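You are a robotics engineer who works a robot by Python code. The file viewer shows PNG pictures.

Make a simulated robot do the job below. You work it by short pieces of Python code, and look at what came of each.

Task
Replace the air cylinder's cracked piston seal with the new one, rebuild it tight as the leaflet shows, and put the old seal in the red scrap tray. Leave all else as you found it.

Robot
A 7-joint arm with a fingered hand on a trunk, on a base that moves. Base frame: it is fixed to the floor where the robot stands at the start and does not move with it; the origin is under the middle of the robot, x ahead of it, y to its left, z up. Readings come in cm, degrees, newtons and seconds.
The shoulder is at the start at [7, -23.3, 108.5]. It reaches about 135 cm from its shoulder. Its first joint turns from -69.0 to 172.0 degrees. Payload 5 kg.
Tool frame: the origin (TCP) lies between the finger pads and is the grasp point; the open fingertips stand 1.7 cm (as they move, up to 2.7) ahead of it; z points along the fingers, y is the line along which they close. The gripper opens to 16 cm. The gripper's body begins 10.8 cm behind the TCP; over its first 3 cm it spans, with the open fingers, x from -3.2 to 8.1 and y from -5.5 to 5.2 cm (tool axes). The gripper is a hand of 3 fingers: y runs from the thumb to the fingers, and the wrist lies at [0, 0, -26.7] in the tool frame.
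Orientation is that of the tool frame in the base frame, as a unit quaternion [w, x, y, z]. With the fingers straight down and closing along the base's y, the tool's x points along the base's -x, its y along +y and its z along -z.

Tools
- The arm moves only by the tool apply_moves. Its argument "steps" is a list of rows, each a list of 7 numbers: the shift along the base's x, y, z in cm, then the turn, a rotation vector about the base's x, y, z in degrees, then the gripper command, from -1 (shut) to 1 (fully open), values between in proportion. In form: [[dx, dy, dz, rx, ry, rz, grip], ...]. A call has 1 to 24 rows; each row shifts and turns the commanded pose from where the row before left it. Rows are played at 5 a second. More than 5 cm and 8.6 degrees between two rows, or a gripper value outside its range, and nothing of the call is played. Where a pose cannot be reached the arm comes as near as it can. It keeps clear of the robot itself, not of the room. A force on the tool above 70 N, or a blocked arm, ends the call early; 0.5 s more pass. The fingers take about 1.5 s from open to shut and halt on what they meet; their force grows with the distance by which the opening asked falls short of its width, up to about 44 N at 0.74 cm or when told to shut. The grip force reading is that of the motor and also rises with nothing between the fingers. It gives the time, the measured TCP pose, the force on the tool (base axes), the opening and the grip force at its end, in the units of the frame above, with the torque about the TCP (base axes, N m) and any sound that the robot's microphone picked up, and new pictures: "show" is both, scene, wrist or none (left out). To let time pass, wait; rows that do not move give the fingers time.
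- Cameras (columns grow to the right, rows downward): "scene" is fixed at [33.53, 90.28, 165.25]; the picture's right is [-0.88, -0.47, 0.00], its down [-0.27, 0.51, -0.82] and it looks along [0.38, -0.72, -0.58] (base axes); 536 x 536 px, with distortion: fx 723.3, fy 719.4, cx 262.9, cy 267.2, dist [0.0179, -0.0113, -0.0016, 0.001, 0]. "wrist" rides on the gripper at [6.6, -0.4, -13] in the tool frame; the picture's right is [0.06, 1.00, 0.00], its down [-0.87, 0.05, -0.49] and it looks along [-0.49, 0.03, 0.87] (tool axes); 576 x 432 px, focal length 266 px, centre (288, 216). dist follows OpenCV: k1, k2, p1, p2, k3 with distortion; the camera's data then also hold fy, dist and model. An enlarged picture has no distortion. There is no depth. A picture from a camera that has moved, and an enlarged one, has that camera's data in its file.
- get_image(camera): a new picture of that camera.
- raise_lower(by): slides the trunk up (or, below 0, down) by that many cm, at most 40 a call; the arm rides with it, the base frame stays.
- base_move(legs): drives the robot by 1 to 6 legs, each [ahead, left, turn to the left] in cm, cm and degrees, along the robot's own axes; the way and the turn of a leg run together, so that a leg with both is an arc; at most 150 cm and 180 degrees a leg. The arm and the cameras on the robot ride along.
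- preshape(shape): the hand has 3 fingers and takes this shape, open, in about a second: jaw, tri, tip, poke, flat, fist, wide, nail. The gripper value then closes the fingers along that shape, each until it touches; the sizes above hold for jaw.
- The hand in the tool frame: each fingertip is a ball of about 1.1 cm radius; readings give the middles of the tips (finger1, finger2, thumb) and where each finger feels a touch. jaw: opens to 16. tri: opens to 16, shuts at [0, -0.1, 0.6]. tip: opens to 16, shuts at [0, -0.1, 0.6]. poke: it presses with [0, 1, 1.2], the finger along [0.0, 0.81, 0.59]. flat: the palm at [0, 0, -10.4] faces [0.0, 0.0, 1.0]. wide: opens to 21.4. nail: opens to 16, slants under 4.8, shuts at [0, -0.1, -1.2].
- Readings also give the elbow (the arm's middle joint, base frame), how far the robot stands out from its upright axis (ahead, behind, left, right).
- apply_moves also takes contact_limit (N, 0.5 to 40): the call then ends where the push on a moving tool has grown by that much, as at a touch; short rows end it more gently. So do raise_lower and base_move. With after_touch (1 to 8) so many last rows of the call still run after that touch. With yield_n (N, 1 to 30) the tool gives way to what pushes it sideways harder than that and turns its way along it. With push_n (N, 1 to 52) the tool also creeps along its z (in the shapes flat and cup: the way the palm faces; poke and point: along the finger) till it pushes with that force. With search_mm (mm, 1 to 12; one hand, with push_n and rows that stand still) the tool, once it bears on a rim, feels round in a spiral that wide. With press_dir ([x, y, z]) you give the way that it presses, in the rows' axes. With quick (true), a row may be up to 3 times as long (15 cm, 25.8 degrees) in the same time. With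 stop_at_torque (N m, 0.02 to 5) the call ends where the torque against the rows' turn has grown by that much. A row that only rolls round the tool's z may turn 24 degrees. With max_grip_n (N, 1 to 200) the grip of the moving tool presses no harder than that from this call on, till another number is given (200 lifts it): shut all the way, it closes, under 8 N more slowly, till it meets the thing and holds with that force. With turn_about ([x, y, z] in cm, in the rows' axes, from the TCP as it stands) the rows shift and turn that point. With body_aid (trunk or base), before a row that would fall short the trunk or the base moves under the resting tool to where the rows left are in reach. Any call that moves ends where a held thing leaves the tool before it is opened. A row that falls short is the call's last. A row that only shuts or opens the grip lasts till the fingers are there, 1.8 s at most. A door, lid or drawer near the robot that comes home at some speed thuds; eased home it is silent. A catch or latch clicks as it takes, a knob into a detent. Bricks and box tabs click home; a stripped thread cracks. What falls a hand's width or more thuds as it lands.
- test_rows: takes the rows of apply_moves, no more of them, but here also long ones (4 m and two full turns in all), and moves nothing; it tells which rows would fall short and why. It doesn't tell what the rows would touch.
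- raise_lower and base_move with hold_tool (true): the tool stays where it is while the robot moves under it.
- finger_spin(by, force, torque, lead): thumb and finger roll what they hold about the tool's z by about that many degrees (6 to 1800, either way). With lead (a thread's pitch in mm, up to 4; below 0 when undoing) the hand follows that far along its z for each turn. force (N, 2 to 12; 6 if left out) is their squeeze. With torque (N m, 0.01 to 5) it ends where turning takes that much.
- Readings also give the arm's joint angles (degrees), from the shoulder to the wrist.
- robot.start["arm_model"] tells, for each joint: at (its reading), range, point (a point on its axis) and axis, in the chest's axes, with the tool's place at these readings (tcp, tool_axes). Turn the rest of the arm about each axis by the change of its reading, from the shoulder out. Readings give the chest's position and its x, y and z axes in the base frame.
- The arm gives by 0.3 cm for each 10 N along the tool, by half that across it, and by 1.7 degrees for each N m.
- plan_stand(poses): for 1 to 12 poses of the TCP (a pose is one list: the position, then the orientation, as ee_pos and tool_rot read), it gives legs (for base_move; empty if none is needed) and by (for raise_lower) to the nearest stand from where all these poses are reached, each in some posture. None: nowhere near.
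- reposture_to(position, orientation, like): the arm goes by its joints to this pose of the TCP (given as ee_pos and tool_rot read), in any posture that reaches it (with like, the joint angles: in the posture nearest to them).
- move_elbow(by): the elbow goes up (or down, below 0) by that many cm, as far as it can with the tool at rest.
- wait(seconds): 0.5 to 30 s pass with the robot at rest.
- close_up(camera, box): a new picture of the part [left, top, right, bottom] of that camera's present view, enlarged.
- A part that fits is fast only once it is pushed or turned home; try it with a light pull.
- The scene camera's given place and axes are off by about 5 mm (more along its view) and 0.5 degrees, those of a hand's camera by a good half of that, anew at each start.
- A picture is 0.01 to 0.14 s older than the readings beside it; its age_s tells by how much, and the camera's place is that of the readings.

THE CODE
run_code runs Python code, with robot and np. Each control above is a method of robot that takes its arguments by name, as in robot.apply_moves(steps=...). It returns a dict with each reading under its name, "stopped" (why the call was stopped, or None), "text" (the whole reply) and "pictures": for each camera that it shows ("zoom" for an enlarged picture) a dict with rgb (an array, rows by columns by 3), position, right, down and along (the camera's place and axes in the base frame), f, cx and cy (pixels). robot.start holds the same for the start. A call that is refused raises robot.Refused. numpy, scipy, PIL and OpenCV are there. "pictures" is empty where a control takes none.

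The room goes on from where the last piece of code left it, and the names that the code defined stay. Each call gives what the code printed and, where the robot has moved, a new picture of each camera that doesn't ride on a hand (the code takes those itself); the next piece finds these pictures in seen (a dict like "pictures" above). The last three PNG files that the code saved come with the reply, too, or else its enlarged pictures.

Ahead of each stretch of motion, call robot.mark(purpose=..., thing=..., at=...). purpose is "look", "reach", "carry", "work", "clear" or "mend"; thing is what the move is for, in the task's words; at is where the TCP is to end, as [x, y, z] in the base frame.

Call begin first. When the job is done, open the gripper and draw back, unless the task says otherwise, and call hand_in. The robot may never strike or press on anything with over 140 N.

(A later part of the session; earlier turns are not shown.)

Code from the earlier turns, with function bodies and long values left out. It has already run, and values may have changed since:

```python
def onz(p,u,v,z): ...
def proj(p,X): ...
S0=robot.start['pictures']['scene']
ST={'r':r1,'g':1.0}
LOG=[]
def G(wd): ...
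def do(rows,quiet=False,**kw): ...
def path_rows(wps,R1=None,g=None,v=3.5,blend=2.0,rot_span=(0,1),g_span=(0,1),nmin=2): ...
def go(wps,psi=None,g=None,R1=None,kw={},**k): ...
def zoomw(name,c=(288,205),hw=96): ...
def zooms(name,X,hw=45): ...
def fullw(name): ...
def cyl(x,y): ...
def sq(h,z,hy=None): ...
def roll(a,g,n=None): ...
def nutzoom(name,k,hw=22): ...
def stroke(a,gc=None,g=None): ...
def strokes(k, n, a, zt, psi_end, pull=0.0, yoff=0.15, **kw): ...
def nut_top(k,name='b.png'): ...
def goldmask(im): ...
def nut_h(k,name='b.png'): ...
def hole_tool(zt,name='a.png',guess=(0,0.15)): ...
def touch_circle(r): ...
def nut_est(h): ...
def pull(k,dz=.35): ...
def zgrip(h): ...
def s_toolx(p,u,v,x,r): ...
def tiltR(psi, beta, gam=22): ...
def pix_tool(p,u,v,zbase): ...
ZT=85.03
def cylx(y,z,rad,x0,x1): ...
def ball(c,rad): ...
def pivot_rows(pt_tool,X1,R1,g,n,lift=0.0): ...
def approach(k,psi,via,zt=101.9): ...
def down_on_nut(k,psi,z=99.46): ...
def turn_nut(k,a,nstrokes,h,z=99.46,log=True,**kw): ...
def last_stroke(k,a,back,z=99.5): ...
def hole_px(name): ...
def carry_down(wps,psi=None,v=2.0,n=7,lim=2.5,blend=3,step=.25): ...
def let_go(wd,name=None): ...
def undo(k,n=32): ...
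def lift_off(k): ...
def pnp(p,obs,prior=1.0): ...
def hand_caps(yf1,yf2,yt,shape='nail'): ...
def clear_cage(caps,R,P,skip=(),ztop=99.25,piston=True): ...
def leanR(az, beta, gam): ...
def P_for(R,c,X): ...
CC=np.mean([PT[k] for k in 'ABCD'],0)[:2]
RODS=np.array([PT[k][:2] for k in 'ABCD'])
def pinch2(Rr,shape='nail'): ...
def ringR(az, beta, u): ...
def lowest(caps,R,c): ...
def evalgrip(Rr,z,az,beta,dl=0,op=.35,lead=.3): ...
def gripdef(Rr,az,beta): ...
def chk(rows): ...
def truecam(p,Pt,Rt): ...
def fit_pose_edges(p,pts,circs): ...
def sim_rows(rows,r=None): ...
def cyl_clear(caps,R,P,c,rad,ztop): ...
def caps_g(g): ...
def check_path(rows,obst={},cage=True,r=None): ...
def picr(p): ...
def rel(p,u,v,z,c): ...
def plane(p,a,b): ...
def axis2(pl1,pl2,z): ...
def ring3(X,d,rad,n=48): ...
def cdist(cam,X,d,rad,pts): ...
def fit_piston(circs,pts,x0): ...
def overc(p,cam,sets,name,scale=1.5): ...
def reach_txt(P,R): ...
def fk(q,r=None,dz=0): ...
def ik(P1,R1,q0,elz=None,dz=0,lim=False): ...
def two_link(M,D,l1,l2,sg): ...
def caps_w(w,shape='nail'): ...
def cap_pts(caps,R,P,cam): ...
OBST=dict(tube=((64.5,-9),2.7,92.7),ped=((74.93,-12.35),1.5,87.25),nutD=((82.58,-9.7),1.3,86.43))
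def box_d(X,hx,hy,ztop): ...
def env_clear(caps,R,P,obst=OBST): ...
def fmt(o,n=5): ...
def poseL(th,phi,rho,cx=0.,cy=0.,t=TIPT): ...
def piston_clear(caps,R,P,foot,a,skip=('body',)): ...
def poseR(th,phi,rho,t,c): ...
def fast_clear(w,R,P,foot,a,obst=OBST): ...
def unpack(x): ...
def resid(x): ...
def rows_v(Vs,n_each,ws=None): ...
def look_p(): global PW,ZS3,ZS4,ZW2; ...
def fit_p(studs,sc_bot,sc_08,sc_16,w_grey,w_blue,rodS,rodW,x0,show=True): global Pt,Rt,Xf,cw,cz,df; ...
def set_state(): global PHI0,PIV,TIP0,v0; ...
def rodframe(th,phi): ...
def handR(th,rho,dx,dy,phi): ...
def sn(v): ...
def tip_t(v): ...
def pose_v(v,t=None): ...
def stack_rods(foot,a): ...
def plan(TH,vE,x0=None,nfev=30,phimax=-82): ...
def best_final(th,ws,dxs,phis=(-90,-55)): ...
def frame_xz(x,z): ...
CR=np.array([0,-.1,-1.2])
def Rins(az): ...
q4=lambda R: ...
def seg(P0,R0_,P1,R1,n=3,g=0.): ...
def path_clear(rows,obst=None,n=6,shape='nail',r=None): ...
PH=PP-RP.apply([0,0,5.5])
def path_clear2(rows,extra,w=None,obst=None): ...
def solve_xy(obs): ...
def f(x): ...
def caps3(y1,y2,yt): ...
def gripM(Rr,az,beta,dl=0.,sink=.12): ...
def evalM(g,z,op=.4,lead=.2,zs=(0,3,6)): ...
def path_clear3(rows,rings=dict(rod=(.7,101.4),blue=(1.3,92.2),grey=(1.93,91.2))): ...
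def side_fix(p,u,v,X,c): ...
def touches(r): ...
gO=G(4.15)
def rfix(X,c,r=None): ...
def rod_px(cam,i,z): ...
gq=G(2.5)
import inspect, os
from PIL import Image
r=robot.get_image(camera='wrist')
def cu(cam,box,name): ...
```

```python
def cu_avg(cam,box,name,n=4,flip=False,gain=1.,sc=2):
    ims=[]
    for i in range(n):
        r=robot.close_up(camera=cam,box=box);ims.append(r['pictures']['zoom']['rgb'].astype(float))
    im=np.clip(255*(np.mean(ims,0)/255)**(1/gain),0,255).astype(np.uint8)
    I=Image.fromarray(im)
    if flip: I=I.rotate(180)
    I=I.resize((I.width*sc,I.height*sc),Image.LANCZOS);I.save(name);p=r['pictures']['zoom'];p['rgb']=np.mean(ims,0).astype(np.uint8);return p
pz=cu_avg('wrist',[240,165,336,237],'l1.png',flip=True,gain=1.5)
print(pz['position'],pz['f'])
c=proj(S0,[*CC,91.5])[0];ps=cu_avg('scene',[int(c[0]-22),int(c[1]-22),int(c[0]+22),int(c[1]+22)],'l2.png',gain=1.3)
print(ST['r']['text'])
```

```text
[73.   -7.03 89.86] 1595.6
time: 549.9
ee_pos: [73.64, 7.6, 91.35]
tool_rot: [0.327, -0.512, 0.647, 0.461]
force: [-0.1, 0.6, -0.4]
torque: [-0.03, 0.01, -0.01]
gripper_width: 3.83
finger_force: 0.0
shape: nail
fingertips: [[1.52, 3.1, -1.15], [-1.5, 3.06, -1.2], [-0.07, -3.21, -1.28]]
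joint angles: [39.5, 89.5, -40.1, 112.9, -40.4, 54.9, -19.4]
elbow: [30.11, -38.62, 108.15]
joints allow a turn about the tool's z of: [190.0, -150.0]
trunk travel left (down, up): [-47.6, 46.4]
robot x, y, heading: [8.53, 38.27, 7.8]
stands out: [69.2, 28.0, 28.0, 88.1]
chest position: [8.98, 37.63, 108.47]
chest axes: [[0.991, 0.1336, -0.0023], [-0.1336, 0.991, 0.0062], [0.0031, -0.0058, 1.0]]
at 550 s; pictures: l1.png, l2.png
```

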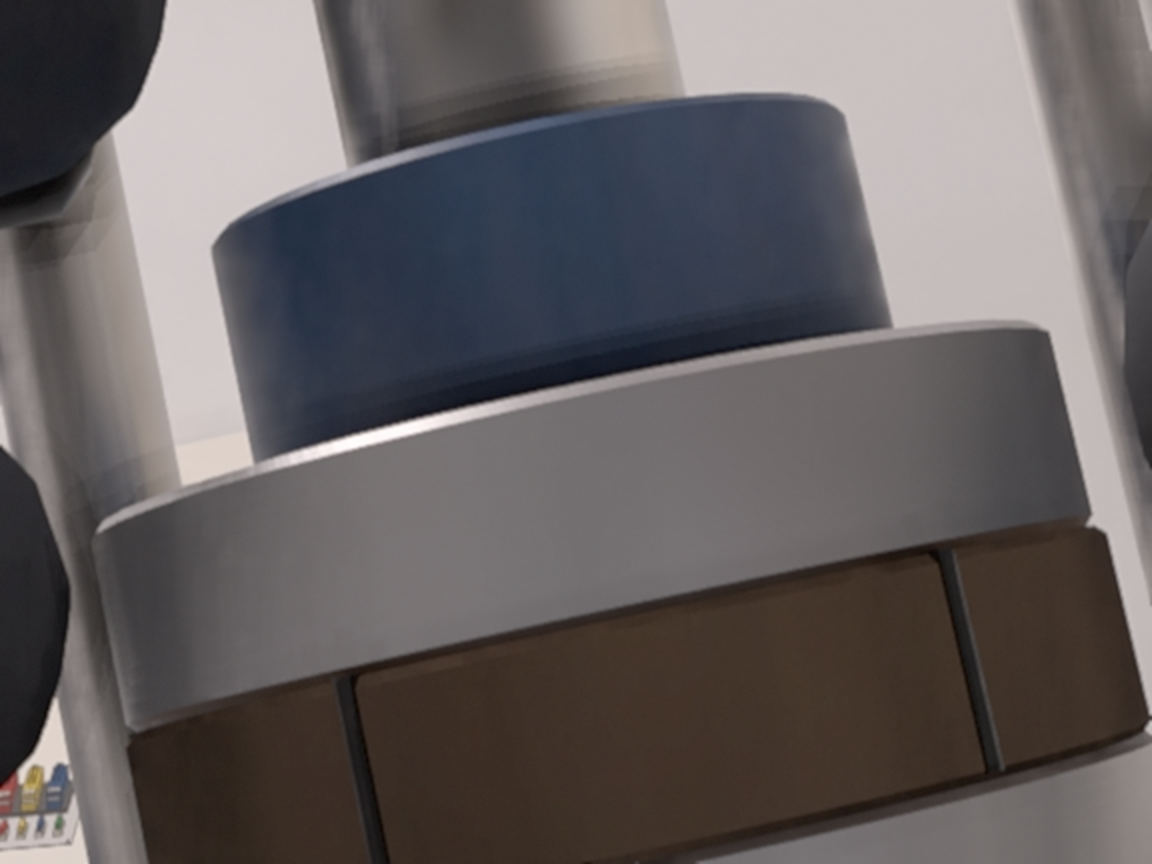

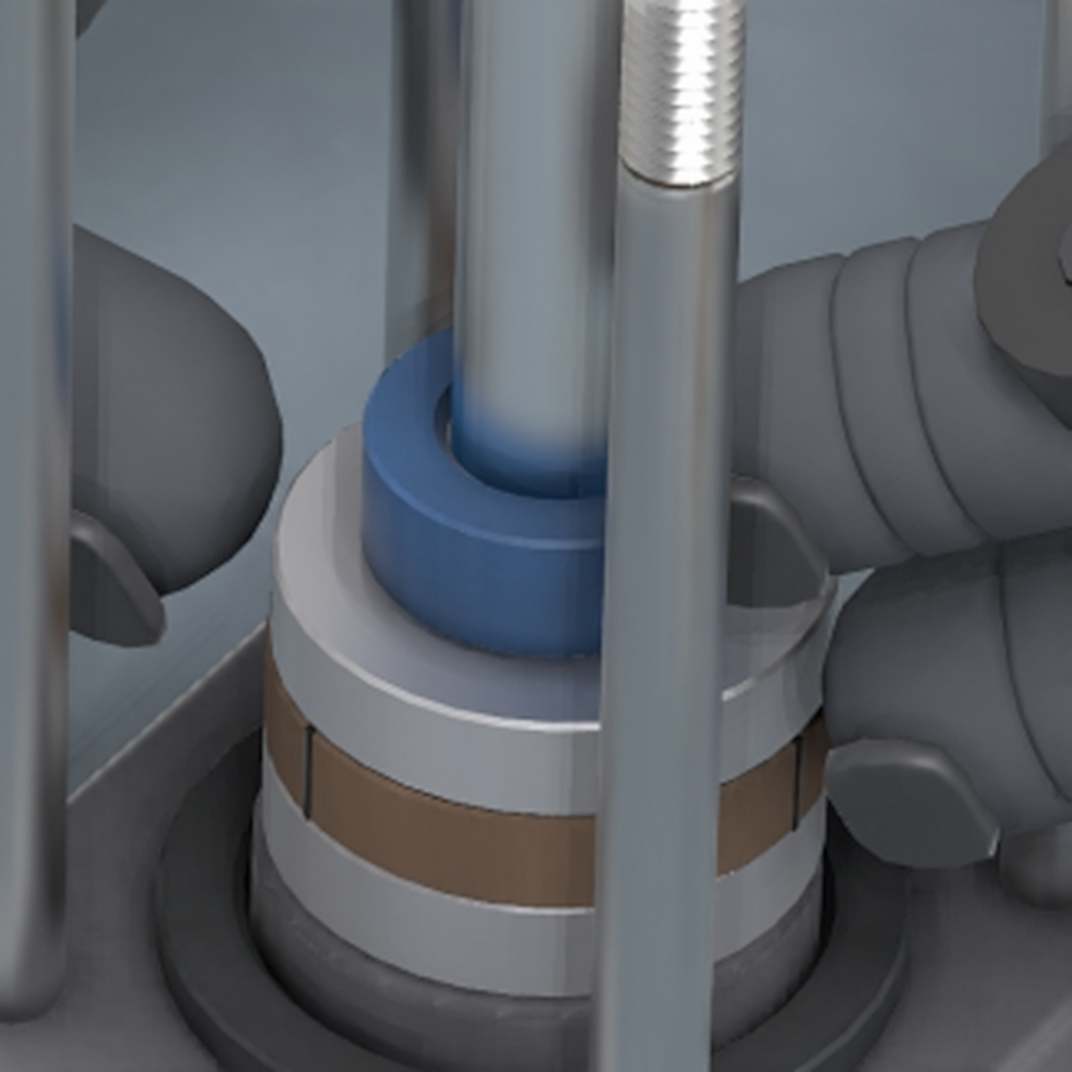

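```python
pa=cu_avg('wrist',[225,130,321,202],'l1.png',flip=True,gain=1.6,n=3)
pb=cu_avg('wrist',[255,122,351,194],'l2.png',flip=True,gain=1.6,n=3)
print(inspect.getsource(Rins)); print('CR',CR)
for k in ['GGm','GBm','GYm']:
    g=globals()[k];print(k,{a:(np.round(b,2) if a!='R' else b.as_matrix().round(2).tolist()) for a,b in g.items()})
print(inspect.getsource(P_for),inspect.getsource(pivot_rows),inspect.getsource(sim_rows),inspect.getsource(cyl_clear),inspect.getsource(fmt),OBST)
for r in LOG[-45:]:
    print(r['time'],np.round(r['ee_pos'],2).tolist(),r['force'],r['gripper_width'],r['finger_force'],[bool(t) for t in (r.get('touch') or [])],r['stopped'])
```

```text
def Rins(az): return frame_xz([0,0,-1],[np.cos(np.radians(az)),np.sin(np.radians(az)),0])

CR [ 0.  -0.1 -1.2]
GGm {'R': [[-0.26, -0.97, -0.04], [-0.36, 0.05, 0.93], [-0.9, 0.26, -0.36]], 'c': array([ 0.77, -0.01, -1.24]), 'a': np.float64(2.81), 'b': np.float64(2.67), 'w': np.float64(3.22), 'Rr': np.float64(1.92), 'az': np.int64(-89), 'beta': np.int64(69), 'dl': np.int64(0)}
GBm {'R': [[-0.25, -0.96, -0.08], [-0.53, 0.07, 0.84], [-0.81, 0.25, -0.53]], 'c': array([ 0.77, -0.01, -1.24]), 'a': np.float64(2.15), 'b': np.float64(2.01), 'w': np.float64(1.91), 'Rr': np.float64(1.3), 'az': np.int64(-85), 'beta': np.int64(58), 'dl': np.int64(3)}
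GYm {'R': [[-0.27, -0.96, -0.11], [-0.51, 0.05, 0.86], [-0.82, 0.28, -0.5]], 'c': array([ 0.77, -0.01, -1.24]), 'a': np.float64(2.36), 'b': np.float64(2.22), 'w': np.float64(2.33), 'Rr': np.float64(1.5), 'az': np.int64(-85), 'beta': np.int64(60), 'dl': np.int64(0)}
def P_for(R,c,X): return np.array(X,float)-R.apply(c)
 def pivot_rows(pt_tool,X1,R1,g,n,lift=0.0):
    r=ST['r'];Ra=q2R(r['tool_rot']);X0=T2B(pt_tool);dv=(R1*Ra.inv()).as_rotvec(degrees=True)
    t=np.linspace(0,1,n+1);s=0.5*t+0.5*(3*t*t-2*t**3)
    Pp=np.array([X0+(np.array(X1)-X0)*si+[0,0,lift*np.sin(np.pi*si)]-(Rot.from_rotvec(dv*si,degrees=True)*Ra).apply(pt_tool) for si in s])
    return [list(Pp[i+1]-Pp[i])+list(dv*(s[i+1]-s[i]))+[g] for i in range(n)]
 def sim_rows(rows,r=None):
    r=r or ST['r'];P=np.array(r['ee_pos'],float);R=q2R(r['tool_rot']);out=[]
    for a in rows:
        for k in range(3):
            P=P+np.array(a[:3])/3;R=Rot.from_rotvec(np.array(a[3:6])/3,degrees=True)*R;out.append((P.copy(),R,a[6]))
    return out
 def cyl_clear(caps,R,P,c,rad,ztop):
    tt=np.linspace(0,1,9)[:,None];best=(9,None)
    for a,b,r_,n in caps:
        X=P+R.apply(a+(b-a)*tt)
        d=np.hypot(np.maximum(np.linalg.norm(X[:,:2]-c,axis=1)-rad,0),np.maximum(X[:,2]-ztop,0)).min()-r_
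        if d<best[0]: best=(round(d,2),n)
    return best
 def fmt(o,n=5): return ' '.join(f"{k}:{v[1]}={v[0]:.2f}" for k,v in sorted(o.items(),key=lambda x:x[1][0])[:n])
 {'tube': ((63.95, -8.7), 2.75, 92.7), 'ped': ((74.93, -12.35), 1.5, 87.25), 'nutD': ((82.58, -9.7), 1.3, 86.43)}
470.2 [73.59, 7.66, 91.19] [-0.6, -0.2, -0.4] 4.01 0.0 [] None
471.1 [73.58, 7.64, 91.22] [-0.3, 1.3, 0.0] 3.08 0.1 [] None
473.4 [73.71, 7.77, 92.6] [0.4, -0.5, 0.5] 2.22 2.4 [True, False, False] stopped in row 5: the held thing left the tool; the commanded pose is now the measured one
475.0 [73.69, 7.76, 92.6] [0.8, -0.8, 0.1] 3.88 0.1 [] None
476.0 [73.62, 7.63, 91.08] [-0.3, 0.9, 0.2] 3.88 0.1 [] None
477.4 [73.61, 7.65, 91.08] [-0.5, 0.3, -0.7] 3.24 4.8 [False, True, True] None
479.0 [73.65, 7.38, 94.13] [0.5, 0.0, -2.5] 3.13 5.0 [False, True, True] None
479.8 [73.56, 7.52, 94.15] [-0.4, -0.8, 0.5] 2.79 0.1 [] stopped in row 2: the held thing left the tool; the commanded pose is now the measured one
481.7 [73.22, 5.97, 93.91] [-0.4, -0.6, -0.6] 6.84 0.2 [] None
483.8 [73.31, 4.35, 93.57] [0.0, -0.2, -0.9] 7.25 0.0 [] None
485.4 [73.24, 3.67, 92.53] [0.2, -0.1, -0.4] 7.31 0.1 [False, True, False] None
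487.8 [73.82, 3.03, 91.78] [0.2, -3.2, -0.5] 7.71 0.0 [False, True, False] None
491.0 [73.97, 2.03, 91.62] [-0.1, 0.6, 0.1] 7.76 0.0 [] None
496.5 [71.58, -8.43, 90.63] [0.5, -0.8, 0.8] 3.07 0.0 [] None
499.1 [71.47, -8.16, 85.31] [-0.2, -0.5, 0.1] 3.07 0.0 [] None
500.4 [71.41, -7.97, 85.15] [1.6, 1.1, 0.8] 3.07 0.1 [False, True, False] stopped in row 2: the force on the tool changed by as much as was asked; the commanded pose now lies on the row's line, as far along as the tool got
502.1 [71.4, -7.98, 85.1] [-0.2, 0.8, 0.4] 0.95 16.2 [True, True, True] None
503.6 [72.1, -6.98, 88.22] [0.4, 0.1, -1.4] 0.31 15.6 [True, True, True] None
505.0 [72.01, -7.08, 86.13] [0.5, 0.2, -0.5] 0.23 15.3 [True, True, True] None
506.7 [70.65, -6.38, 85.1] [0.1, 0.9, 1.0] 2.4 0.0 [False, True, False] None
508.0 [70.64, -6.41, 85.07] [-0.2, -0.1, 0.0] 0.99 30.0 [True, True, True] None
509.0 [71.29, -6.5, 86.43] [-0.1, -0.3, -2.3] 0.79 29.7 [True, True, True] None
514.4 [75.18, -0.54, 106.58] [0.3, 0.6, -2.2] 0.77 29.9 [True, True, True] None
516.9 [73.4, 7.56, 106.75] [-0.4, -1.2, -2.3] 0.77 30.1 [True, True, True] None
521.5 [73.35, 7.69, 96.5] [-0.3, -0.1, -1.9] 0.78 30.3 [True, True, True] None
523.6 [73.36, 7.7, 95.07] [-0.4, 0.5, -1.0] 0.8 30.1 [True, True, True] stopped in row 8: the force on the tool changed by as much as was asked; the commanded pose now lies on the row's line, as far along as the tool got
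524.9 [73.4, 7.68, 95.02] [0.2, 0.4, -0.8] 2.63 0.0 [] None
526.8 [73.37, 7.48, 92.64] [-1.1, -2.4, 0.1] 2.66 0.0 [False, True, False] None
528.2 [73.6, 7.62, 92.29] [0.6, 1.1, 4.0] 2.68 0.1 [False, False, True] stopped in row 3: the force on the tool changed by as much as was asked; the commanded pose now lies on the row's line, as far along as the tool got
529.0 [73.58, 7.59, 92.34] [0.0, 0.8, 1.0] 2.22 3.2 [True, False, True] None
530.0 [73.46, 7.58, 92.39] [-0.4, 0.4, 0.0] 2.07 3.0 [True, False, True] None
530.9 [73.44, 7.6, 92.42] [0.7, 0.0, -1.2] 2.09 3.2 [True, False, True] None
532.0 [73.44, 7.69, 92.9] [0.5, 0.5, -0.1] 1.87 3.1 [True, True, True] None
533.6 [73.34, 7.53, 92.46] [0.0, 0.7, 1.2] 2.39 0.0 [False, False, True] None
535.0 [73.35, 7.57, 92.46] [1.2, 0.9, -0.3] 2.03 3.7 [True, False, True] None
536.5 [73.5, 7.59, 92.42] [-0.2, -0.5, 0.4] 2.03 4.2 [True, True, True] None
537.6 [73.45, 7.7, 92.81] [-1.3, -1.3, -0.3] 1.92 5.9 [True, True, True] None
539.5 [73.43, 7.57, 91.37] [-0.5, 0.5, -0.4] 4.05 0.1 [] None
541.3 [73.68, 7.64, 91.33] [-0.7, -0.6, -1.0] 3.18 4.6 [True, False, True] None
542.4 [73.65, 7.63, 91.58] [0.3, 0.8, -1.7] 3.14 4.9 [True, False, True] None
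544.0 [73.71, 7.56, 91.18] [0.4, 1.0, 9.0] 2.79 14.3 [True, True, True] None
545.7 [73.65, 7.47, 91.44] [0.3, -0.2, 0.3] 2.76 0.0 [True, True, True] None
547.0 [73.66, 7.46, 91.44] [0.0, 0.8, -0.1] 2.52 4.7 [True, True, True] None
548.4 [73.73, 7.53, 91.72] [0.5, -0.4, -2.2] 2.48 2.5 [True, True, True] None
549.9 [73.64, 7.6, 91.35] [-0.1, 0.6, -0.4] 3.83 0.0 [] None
at 550 s; pictures: l1.png, l2.png
```

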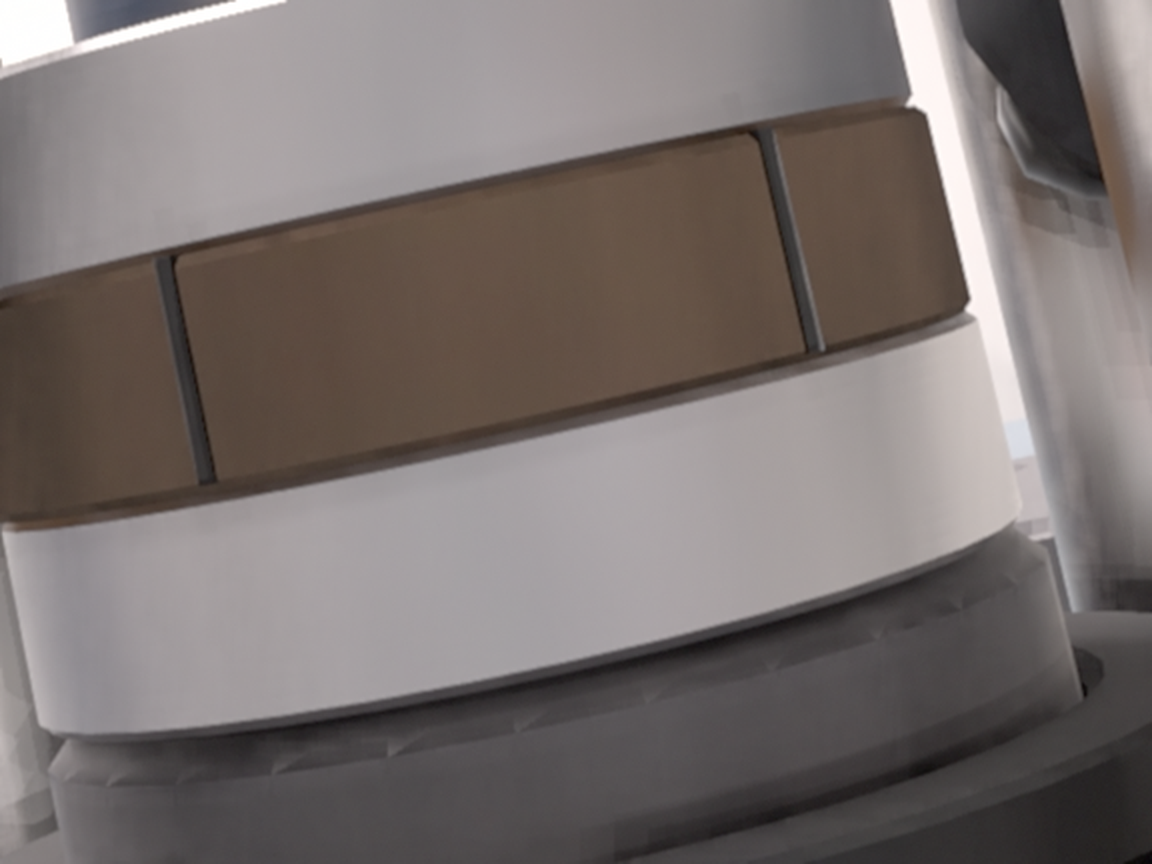

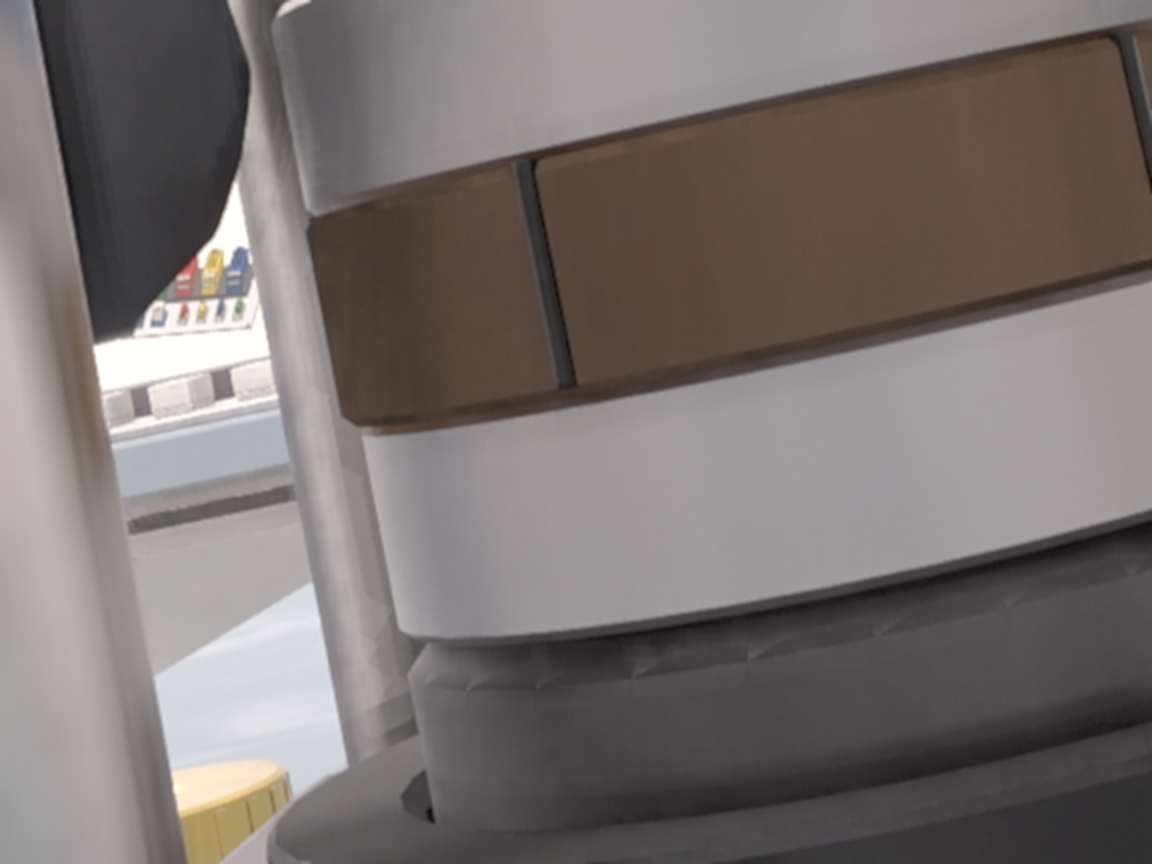

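```python
for r in LOG[-60:]:
    ft=np.array(r['fingertips'])
    tc=r.get('touch')
    print(r['time'],'w',r['gripper_width'],'F',r['finger_force'],'y',ft[:,1].round(2).tolist(),'z',ft[:,2].round(2).tolist(),'x',ft[:,0].round(2).tolist(),[int(bool(t)) for t in (tc or [])],r['force'])
print()
for r in LOG[-20:]:
    if r.get('touch'):
        print(r['time']);touches(r)
```

```text
] [0, 1, 1] [-0.4, 0.3, 0.3]
459.4 w 1.81 F 3.9 y [1.44, 2.2, -2.49] z [-1.23, -1.16, -1.26] x [1.49, -1.53, 0.05] [0, 1, 1] [0.2, -0.1, 0.0]
461.1 w 1.81 F 3.9 y [1.44, 2.2, -2.49] z [-1.23, -1.16, -1.26] x [1.49, -1.53, 0.05] [0, 1, 1] [1.1, -0.4, 0.7]
462.4 w 3.24 F 0.1 y [2.76, 2.62, -3.03] z [-1.21, -1.12, -1.36] x [1.55, -1.49, 0.03] [0, 0, 1] [0.0, -1.1, 3.6]
465.2 w 4.0 F 0.1 y [3.12, 3.15, -3.21] z [-1.08, -1.24, -1.35] x [1.56, -1.56, 0.0] [] [0.8, 0.3, 0.1]
469.6 w 4.0 F 0.0 y [3.12, 3.15, -3.21] z [-1.08, -1.24, -1.35] x [1.56, -1.56, 0.0] [] [-0.2, 1.1, 0.9]
470.2 w 4.01 F 0.0 y [3.12, 3.15, -3.21] z [-1.08, -1.24, -1.35] x [1.56, -1.56, 0.0] [] [-0.6, -0.2, -0.4]
471.1 w 3.08 F 0.1 y [2.13, 2.85, -2.96] z [-1.1, -1.11, -1.33] x [1.51, -1.47, 0.01] [] [-0.3, 1.3, 0.0]
473.4 w 2.22 F 2.4 y [1.57, 2.36, -2.34] z [-1.2, -1.13, -1.35] x [1.59, -1.53, 0.09] [1, 0, 0] [0.4, -0.5, 0.5]
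475.0 w 3.88 F 0.1 y [3.13, 3.07, -3.39] z [-1.16, -1.03, -1.31] x [1.48, -1.54, 0.0] [] [0.8, -0.8, 0.1]
476.0 w 3.88 F 0.1 y [3.13, 3.07, -3.39] z [-1.16, -1.03, -1.31] x [1.48, -1.54, 0.0] [] [-0.3, 0.9, 0.2]
477.4 w 3.24 F 4.8 y [2.53, 2.68, -2.65] z [-1.29, -1.16, -1.37] x [1.57, -1.52, -0.03] [0, 1, 1] [-0.5, 0.3, -0.7]
479.0 w 3.13 F 5.0 y [2.49, 2.68, -2.73] z [-1.22, -1.16, -1.28] x [1.48, -1.52, -0.02] [0, 1, 1] [0.5, 0.0, -2.5]
479.8 w 2.79 F 0.1 y [2.54, 2.48, -2.57] z [-1.09, -1.1, -1.31] x [1.57, -1.52, 0.02] [] [-0.4, -0.8, 0.5]
481.7 w 6.84 F 0.2 y [4.52, 4.55, -4.62] z [0.38, 0.28, 0.26] x [1.48, -1.53, -0.03] [] [-0.4, -0.6, -0.6]
483.8 w 7.25 F 0.0 y [4.78, 4.68, -4.96] z [0.52, 0.63, 0.52] x [1.56, -1.54, -0.02] [] [0.0, -0.2, -0.9]
485.4 w 7.31 F 0.1 y [4.78, 4.78, -4.96] z [0.52, 0.67, 0.52] x [1.56, -1.48, -0.02] [0, 1, 0] [0.2, -0.1, -0.4]
487.8 w 7.71 F 0.0 y [4.86, 5.07, -5.03] z [0.57, 0.64, 0.42] x [1.56, -1.57, 0.0] [0, 1, 0] [0.2, -3.2, -0.5]
491.0 w 7.76 F 0.0 y [4.86, 5.0, -5.03] z [0.57, 0.68, 0.42] x [1.56, -1.43, 0.0] [] [-0.1, 0.6, 0.1]
496.5 w 3.07 F 0.0 y [2.56, 2.61, -2.68] z [-1.17, -1.14, -1.42] x [1.52, -1.46, 0.01] [] [0.5, -0.8, 0.8]
499.1 w 3.07 F 0.0 y [2.56, 2.61, -2.68] z [-1.17, -1.14, -1.42] x [1.52, -1.46, 0.01] [] [-0.2, -0.5, 0.1]
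500.4 w 3.07 F 0.1 y [2.56, 2.61, -2.68] z [-1.17, -1.14, -1.42] x [1.52, -1.46, 0.01] [0, 1, 0] [1.6, 1.1, 0.8]
502.1 w 0.95 F 16.2 y [1.45, 1.46, -1.71] z [-1.15, -1.19, -1.43] x [1.48, -1.49, -0.03] [1, 1, 1] [-0.2, 0.8, 0.4]
503.6 w 0.31 F 15.6 y [1.25, 0.98, -1.52] z [-1.21, -1.33, -1.32] x [1.48, -1.49, -0.02] [1, 1, 1] [0.4, 0.1, -1.4]
505.0 w 0.23 F 15.3 y [1.25, 0.94, -1.52] z [-1.21, -1.19, -1.32] x [1.48, -1.54, -0.02] [1, 1, 1] [0.5, 0.2, -0.5]
506.7 w 2.4 F 0.0 y [2.3, 2.32, -2.57] z [-1.2, -1.17, -1.34] x [1.54, -1.5, -0.05] [0, 1, 0] [0.1, 0.9, 1.0]
508.0 w 0.99 F 30.0 y [1.43, 1.33, -1.75] z [-1.11, -1.21, -1.28] x [1.53, -1.5, -0.01] [1, 1, 1] [-0.2, -0.1, 0.0]
509.0 w 0.79 F 29.7 y [1.43, 1.24, -1.69] z [-1.11, -1.19, -1.34] x [1.53, -1.56, -0.02] [1, 1, 1] [-0.1, -0.3, -2.3]
514.4 w 0.77 F 29.9 y [1.3, 1.24, -1.69] z [-1.21, -1.19, -1.34] x [1.44, -1.56, -0.02] [1, 1, 1] [0.3, 0.6, -2.2]
516.9 w 0.77 F 30.1 y [1.3, 1.24, -1.69] z [-1.21, -1.19, -1.34] x [1.44, -1.56, -0.02] [1, 1, 1] [-0.4, -1.2, -2.3]
521.5 w 0.78 F 30.3 y [1.31, 1.24, -1.69] z [-1.24, -1.19, -1.34] x [1.52, -1.56, -0.02] [1, 1, 1] [-0.3, -0.1, -1.9]
523.6 w 0.8 F 30.1 y [1.31, 1.24, -1.69] z [-1.24, -1.19, -1.34] x [1.52, -1.56, -0.02] [1, 1, 1] [-0.4, 0.5, -1.0]
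524.9 w 2.63 F 0.0 y [2.39, 2.36, -2.5] z [-1.16, -1.26, -1.31] x [1.51, -1.48, -0.03] [] [0.2, 0.4, -0.8]
526.8 w 2.66 F 0.0 y [2.39, 2.39, -2.5] z [-1.16, -1.19, -1.31] x [1.51, -1.55, -0.03] [0, 1, 0] [-1.1, -2.4, 0.1]
528.2 w 2.68 F 0.1 y [2.39, 2.4, -2.5] z [-1.16, -1.08, -1.31] x [1.51, -1.43, -0.03] [0, 0, 1] [0.6, 1.1, 4.0]
529.0 w 2.22 F 3.2 y [2.18, 1.98, -2.22] z [-1.22, -1.21, -1.32] x [1.53, -1.46, -0.03] [1, 0, 1] [0.0, 0.8, 1.0]
530.0 w 2.07 F 3.0 y [2.18, 1.86, -2.28] z [-1.22, -1.2, -1.31] x [1.53, -1.51, 0.02] [1, 0, 1] [-0.4, 0.4, 0.0]
530.9 w 2.09 F 3.2 y [2.15, 1.86, -2.28] z [-1.23, -1.2, -1.31] x [1.46, -1.51, 0.02] [1, 0, 1] [0.7, 0.0, -1.2]
532.0 w 1.87 F 3.1 y [2.02, 1.86, -2.06] z [-1.31, -1.2, -1.33] x [1.56, -1.51, -0.03] [1, 1, 1] [0.5, 0.5, -0.1]
533.6 w 2.39 F 0.0 y [2.33, 2.3, -2.36] z [-1.2, -1.15, -1.28] x [1.52, -1.45, -0.01] [0, 0, 1] [0.0, 0.7, 1.2]
535.0 w 2.03 F 3.7 y [2.2, 1.86, -2.25] z [-1.2, -1.26, -1.33] x [1.5, -1.57, 0.0] [1, 0, 1] [1.2, 0.9, -0.3]
536.5 w 2.03 F 4.2 y [2.2, 1.8, -2.25] z [-1.2, -1.21, -1.33] x [1.5, -1.48, 0.0] [1, 1, 1] [-0.2, -0.5, 0.4]
537.6 w 1.92 F 5.9 y [1.92, 1.85, -1.98] z [-1.18, -1.31, -1.41] x [1.41, -1.46, 0.0] [1, 1, 1] [-1.3, -1.3, -0.3]
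539.5 w 4.05 F 0.1 y [3.11, 3.13, -3.32] z [-1.13, -1.26, -1.37] x [1.46, -1.44, 0.04] [] [-0.5, 0.5, -0.4]
541.3 w 3.18 F 4.6 y [2.65, 2.36, -2.81] z [-1.22, -1.4, -1.41] x [1.57, -1.54, 0.0] [1, 0, 1] [-0.7, -0.6, -1.0]
542.4 w 3.14 F 4.9 y [2.65, 2.25, -2.81] z [-1.22, -1.33, -1.41] x [1.57, -1.44, 0.0] [1, 0, 1] [0.3, 0.8, -1.7]
544.0 w 2.79 F 14.3 y [2.73, 2.15, -2.61] z [-1.12, -1.4, -1.35] x [1.48, -1.52, -0.05] [1, 1, 1] [0.4, 1.0, 9.0]
545.7 w 2.76 F 0.0 y [2.68, 2.15, -2.61] z [-1.11, -1.4, -1.35] x [1.54, -1.52, -0.05] [1, 1, 1] [0.3, -0.2, 0.3]
547.0 w 2.52 F 4.7 y [2.49, 2.15, -2.42] z [-1.05, -1.4, -1.27] x [1.56, -1.52, -0.02] [1, 1, 1] [0.0, 0.8, -0.1]
548.4 w 2.48 F 2.5 y [2.49, 2.02, -2.42] z [-1.05, -1.33, -1.27] x [1.56, -1.46, -0.02] [1, 1, 1] [0.5, -0.4, -2.2]
549.9 w 3.83 F 0.0 y [3.1, 3.06, -3.21] z [-1.15, -1.2, -1.28] x [1.52, -1.5, -0.07] [] [-0.1, 0.6, -0.4]

523.6
f1 [-0.57  0.32 93.55] from centre [ 0.79 -0.09  0.01]
f2 [-0.57  0.2  96.53] from centre [ 0.78 -0.28 -0.08]
th [ 7.900e-01 -2.000e-02  9.504e+01] from centre [-0.79 -0.08 -0.09]
526.8
f2 [-2.2   2.37 95.22] from centre [-0.4   1.06  0.1 ]
528.2
th [ 1.92  0.86 91.45] from centre [-0.87  0.65 -0.95]
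529.0
f1 [-1.62  0.4  91.47] from centre [ 0.53  0.67 -0.82]
th [ 1.6   0.43 91.97] from centre [-0.9   0.24 -0.54]
530.0
f1 [-1.7   0.37 91.44] from centre [ 0.57  0.64 -0.85]
th [1.260e+00 6.000e-02 9.238e+01] from centre [-1.16 -0.09 -0.05]
530.9
f1 [-1.430e+00  3.000e-02  9.208e+01] from centre [ 0.81  0.25 -0.37]
th [ 1.27  0.2  92.37] from centre [-1.13  0.03 -0.01]
532.0
f1 [-1.280e+00 -1.000e-02  9.236e+01] from centre [ 0.86  0.25 -0.5 ]
f2 [-0.51  0.64 95.26] from centre [ 0.62 -0.72 -0.01]
th [ 1.32  0.31 92.36] from centre [-0.89  0.03 -0.62]
533.6
th [ 1.81  0.74 91.5 ] from centre [-0.62  0.5  -0.99]
535.0
f1 [-1.77  0.1  91.72] from centre [ 0.55  0.45 -0.84]
th [ 1.4   0.26 92.28] from centre [-0.94  0.03 -0.26]
536.5
f1 [-1.600e+00 -2.000e-02  9.185e+01] from centre [ 0.57  0.3  -0.72]
f2 [-3.03 -2.49 98.95] from centre [-2.05 -3.8   4.17]
th [ 1.33  0.2  92.35] from centre [-1.17 -0.06 -0.1 ]
537.6
f1 [-1.280e+00 -1.000e-02  9.248e+01] from centre [ 0.65  0.14 -0.45]
f2 [-3.26 -2.34 99.19] from centre [-2.2  -3.69  3.97]
th [ 1.36  0.32 92.51] from centre [-0.84  0.01 -0.46]
541.3
f1 [-1.770e+00  1.000e-02  9.117e+01] from centre [0.79 0.1  0.11]
th [ 2.12  0.25 91.06] from centre [-1.01  0.22 -0.04]
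542.4
f1 [-1.820e+00  2.000e-02  9.134e+01] from centre [0.77 0.12 0.04]
th [ 2.02  0.22 91.37] from centre [-1.07  0.2   0.02]
544.0
f1 [-1.750e+00 -5.000e-02  9.079e+01] from centre [ 0.83  0.   -0.17]
f2 [-0.37  0.46 93.64] from centre [ 0.88 -0.29  0.04]
th [ 1.96  0.23 90.77] from centre [-1.02  0.19 -0.28]
545.7
f1 [-1.84 -0.21 91.12] from centre [ 0.77 -0.07 -0.04]
f2 [-0.5   0.25 93.78] from centre [ 0.8  -0.41 -0.09]
th [ 1.96 -0.11 91.3 ] from centre [-0.94 -0.06  0.01]
547.0
f1 [-1.8  -0.22 91.1 ] from centre [ 0.63 -0.11  0.03]
f2 [-0.4   0.2  93.62] from centre [ 0.89 -0.45 -0.24]
th [ 1.93  0.14 91.08] from centre [-0.79  0.14 -0.2 ]
548.4
f1 [-1.740e+00 -1.000e-02  9.137e+01] from centre [0.62 0.03 0.02]
f2 [-0.44  0.17 94.01] from centre [ 0.67 -0.59 -0.03]
th [ 2.01  0.24 91.44] from centre [-0.78  0.17 -0.13]
at 550 s; pictures: none, as the robot has not moved
```

```python
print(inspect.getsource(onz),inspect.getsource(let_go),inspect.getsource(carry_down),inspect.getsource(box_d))
for px in [(231,276),(63,411),(160,129)]:
    print(px,onz(S0,px,ZT).round(1))
print('leaflet top corner at z=105',onz(S0,(160,129),105).round(1))
for px in [(275,156),(492,227),(492,232),(240,520)]:
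    print('table',px,onz(S0,px,ZT).round(1))
RH=Rins(85);PH=P_for(RH,CR,[*CC,99.3])+[0,.1,0]
for rs in [(0,1),(0,.6),(0.1,.8),(.3,1)]:
  for g in (G(3.0),G(3.6),G(4.15)):
    rows=path_rows([PH],RH,g,v=1.6,rot_span=rs,g_span=(.2,.8))
    print(rs,round((g+1)*8,2),len(rows),fmt(path_clear3(rows)))
print(PH)
```

```text
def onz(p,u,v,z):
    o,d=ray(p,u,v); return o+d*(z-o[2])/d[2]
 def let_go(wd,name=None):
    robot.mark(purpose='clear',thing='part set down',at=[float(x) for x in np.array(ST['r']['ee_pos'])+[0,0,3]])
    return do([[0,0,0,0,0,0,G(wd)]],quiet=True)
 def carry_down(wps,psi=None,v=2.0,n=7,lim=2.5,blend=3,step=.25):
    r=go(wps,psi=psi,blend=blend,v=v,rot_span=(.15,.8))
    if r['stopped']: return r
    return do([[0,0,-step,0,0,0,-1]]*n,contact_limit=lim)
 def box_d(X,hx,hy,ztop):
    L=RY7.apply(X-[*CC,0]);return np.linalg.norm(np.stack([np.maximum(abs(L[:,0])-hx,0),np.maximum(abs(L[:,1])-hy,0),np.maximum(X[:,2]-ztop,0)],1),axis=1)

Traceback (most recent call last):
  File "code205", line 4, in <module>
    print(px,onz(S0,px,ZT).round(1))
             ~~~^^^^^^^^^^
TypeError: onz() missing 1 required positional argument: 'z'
at 550 s; pictures: none, as the robot has not moved
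```

```python
for px in [(231,276),(63,411)]:
    print(px,onz(S0,*px,ZT).round(1))
print('leaflet top corner at z=105',onz(S0,160,129,105).round(1))
for px in [(275,156),(492,227),(240,520)]:
    print('table',px,onz(S0,*px,ZT).round(1))
RH=Rins(85);PH=P_for(RH,CR,[*CC,99.3])+[0,.1,0]
for rs in [(0,1),(0,.6),(0.1,.8),(.3,1)]:
  for g in (G(3.0),G(3.6),G(4.15)):
    rows=path_rows([PH],RH,g,v=1.6,rot_span=rs,g_span=(.2,.8))
    print(rs,round((g+1)*8,2),len(rows),fmt(path_clear3(rows)))
print(PH)
```

```text
(231, 276) [90.9 -5.1 85. ]
(63, 411) [95.7 36.9 85. ]
leaflet top corner at z=105 [114.1 -18.2 105. ]
table (275, 156) [106.7 -54.2  85. ]
table (492, 227) [ 51.5 -45.8  85. ]
table (240, 520) [62.9 41.1 85. ]
(0, 1) 3.0 7 grey:f1d=0.19 C:tn=0.50 B:f2n=0.52 rod:td=0.77 A:f1d=0.79
(0, 1) 3.6 7 grey:f1d=0.19 C:tn=0.50 B:f2n=0.52 A:f1d=0.79 blue:f1d=0.80
(0, 1) 4.15 7 grey:f1d=0.19 C:tn=0.50 B:f2n=0.52 A:f1d=0.79 blue:f1d=0.80
(0, 0.6) 3.0 7 grey:f1d=0.19 C:tn=0.50 B:f2n=0.53 rod:td=0.77 blue:f1d=0.79
(0, 0.6) 3.6 7 grey:f1d=0.19 C:tn=0.50 B:f2n=0.53 A:f1d=0.80 blue:f1d=0.80
(0, 0.6) 4.15 7 grey:f1d=0.19 C:tn=0.50 B:f2n=0.53 A:f1d=0.80 blue:f1d=0.80
(0.1, 0.8) 3.0 7 grey:f1d=0.20 C:tn=0.50 B:f2d=0.51 rod:td=0.77 A:f1d=0.78
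(0.1, 0.8) 3.6 7 grey:f1d=0.20 C:tn=0.50 B:f2d=0.51 A:f1d=0.78 blue:f1d=0.79
(0.1, 0.8) 4.15 7 grey:f1d=0.20 C:tn=0.50 B:f2d=0.51 A:f1d=0.78 blue:f1d=0.79
(0.3, 1) 3.0 7 grey:f1d=0.20 C:tn=0.50 B:f2d=0.51 rod:f2d=0.70 A:f1d=0.72
(0.3, 1) 3.6 7 grey:f1d=0.20 C:tn=0.50 B:f2d=0.51 A:f1d=0.76 blue:f1d=0.79
(0.3, 1) 4.15 7 grey:f1d=0.20 C:tn=0.50 B:f2d=0.51 A:f1d=0.78 blue:f1d=0.79
[73.3422568   7.46087428 99.3       ]
at 550 s; pictures: none, as the robot has not moved
```

```python
robot.mark(purpose='reach',thing='piston rod',at=[float(x) for x in PH])
rows=path_rows([PH],RH,G(2.8),v=1.6,rot_span=(0,.8),g_span=(.3,1))
if chk(rows):
    r=do(rows);touches(r)
    p=fullw('a.png');Image.open('a.png').rotate(180).resize((1152,864),Image.LANCZOS).save('a.png')
    zooms('b.png',[*CC,97],hw=40)
```

```text
time=551.8 ee_pos=[73.26, 7.32, 99.42] force=[0.2, -0.5, 0.6] torque=[0.02, 0.02, 0.02] gripper_width=3.06 finger_force=2.0 fingertips=[[1.51, 2.49, -1.25], [-1.48, 2.49, -1.13], [0.01, -2.63, -1.52]] yaw=85.0 tilt= [5.0, 57.1] q= [38.0, 97.0, -54.0, 117.0, 13.0, 56.0, -4.0] STOP= None {"joints allow a turn about the tool's z of": [170.0, -170.0]}
at 552 s; pictures: scene, a.png, b.png
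```

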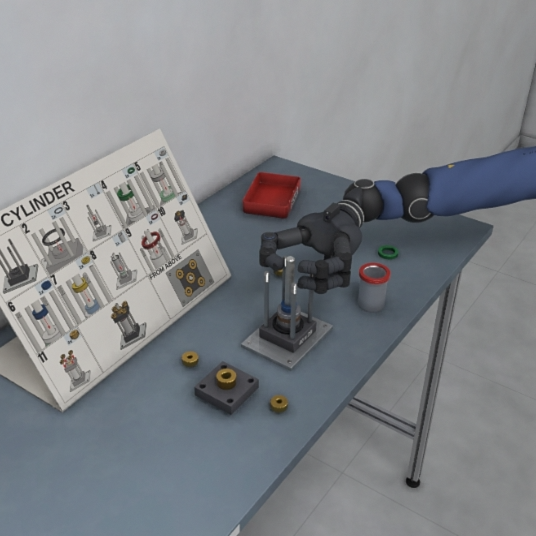

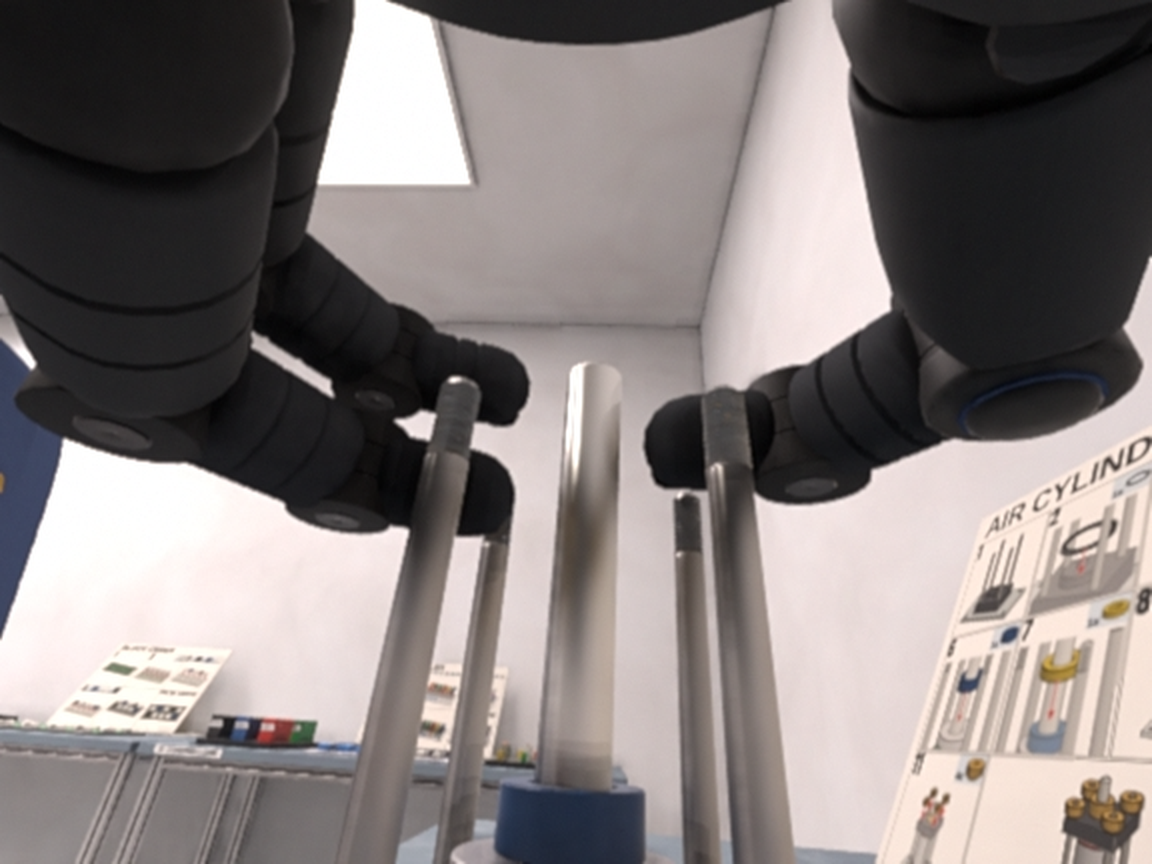

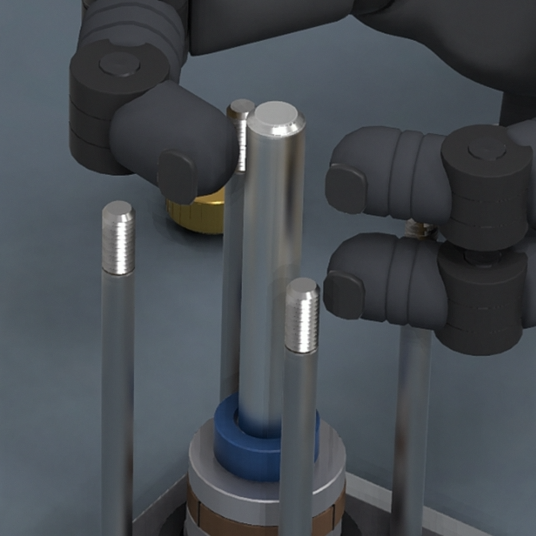

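```python
robot.mark(purpose='reach',thing='piston rod',at=[73.43,7.5,99.2])
r=do([[.09,.1,-.12,0,0,0,G(2.2)],[.08,.08,-.1,0,0,0,G(1.7)],[0,0,0,0,0,0,-1],[0,0,0,0,0,0,-1]],max_grip_n=26);touches(r)
RODGRIP=dict(r)
p=fullw('a.png');Image.open('a.png').rotate(180).resize((1152,864),Image.LANCZOS).save('a.png')
zooms('b.png',[*CC,95],hw=55)
```

```text
time=553.9 ee_pos=[73.46, 7.64, 99.12] force=[0.0, 1.2, 0.6] torque=[-0.02, -0.01, 0.04] gripper_width=0.89 finger_force=26.0 fingertips=[[1.52, 1.4, -1.17], [-1.43, 1.36, -1.31], [0.01, -1.58, -1.48]] yaw=85.1 tilt= [4.9, 57.1] q= [38.0, 97.0, -54.0, 116.0, 13.0, 56.0, -5.0] STOP= None {'mean force': [0.54, 0.81, 0.81], 'touch': [[1.44, 0.73, -1.51], [-1.48, 0.6, -1.55], [0.05, -0.73, -1.49]], "joints allow a turn about the tool's z of": [170.0, -170.0]}
f1 [-7.300e-01  4.000e-02  9.768e+01] from centre [ 0.64 -0.4   0.08]
f2 [-6.100e-01 -1.000e-02  1.006e+02] from centre [ 0.74 -0.3   0.05]
th [ 7.200e-01 -6.000e-02  9.907e+01] from centre [-0.85  0.06 -0.04]
at 554 s; pictures: scene, a.png, b.png
```

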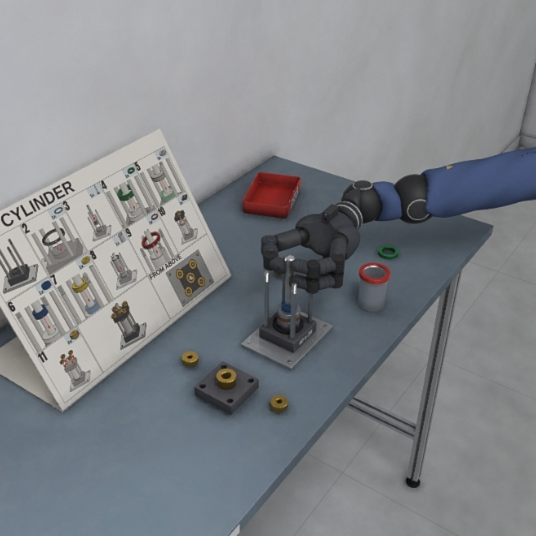

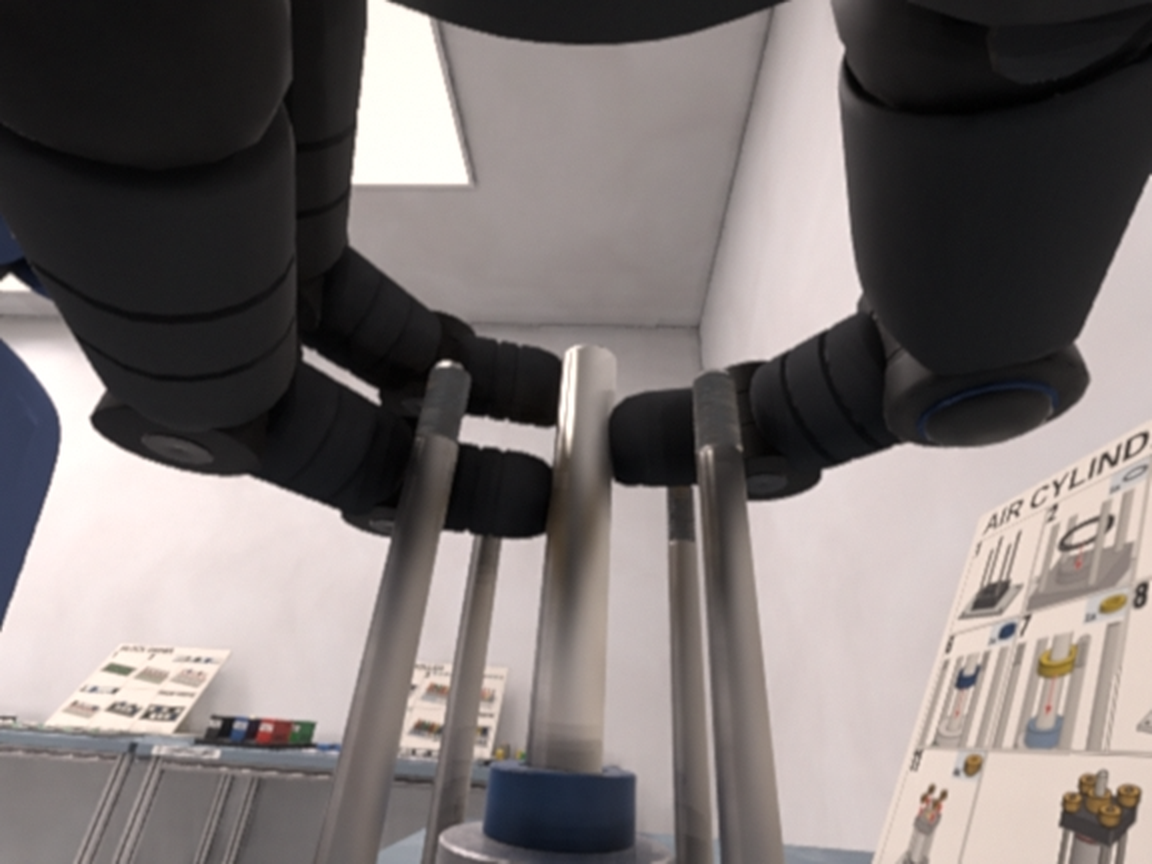

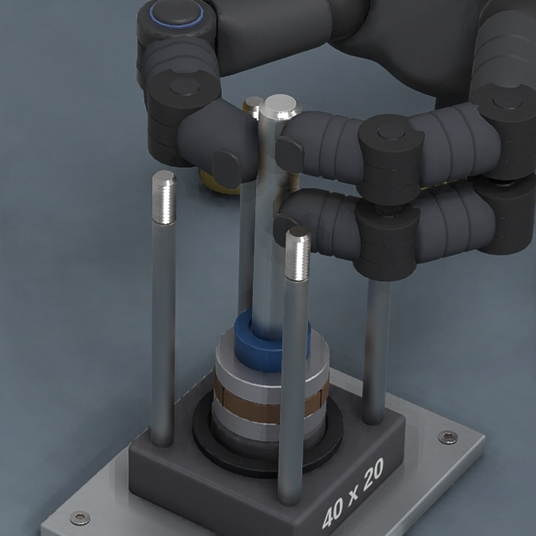

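```python
SP=np.array([79.5,-4.2]);off=np.array([.1,1.46])
Pd=[*(SP+off),96.4]
robot.mark(purpose='carry',thing='piston',at=[float(Pd[0]),float(Pd[1]),95.35])
rows=path_rows([[73.44,7.6,111.4],[*(SP+off),111.4],Pd],RH,-1,v=2.2,blend=[2.2,5])
# clearance of the piston's foot from the studs
w=9
for P,R,g in sim_rows(rows):
    f=P-[*off,10.32]
    for c in RODS: w=min(w,np.hypot(max(np.linalg.norm(f[:2]-c)-2.35,0),max(f[2]-99.05,0)))
print(len(rows),'foot clear',round(w,2),fmt(path_clear2(rows,{},.9)) if False else '')
if w>.6 and chk(rows):
    r=do(rows[:24]) if len(rows)<=24 else go([[73.44,7.6,111.4],[*(SP+off),111.4],Pd],R1=RH,g=-1,v=2.2,blend=[2.2,5])
    touches(r)
    p=fullw('a.png');Image.open('a.png').rotate(180).resize((1152,864),Image.LANCZOS).save('a.png')
    zooms('b.png',[*SP,91],hw=55)
```

```text
22 foot clear 1.17 
time=558.7 ee_pos=[79.49, -2.8, 96.56] force=[0.1, -0.8, -3.5] torque=[0.06, 0.01, 0.01] gripper_width=0.84 finger_force=25.5 fingertips=[[1.49, 1.38, -1.35], [-1.48, 1.39, -1.15], [0.01, -1.6, -1.47]] yaw=85.1 tilt= [4.9, 57.1] q= [36.0, 93.0, -52.0, 101.0, 14.0, 69.0, -3.0] STOP= None {'touch': [[1.49, 0.61, -1.4], [-1.51, 0.46, -1.54], [-0.04, -0.67, -1.51]], "joints allow a turn about the tool's z of": [170.0, -170.0]}
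f1 [  5.42 -10.3   95.07] from centre [ 0.76 -0.12  0.  ]
f2 [  5.56 -10.45  98.07] from centre [ 0.89 -0.47  0.03]
th [  6.69 -10.52  96.6 ] from centre [-0.93  0.04  0.05]
at 559 s; pictures: scene, a.png, b.png
```

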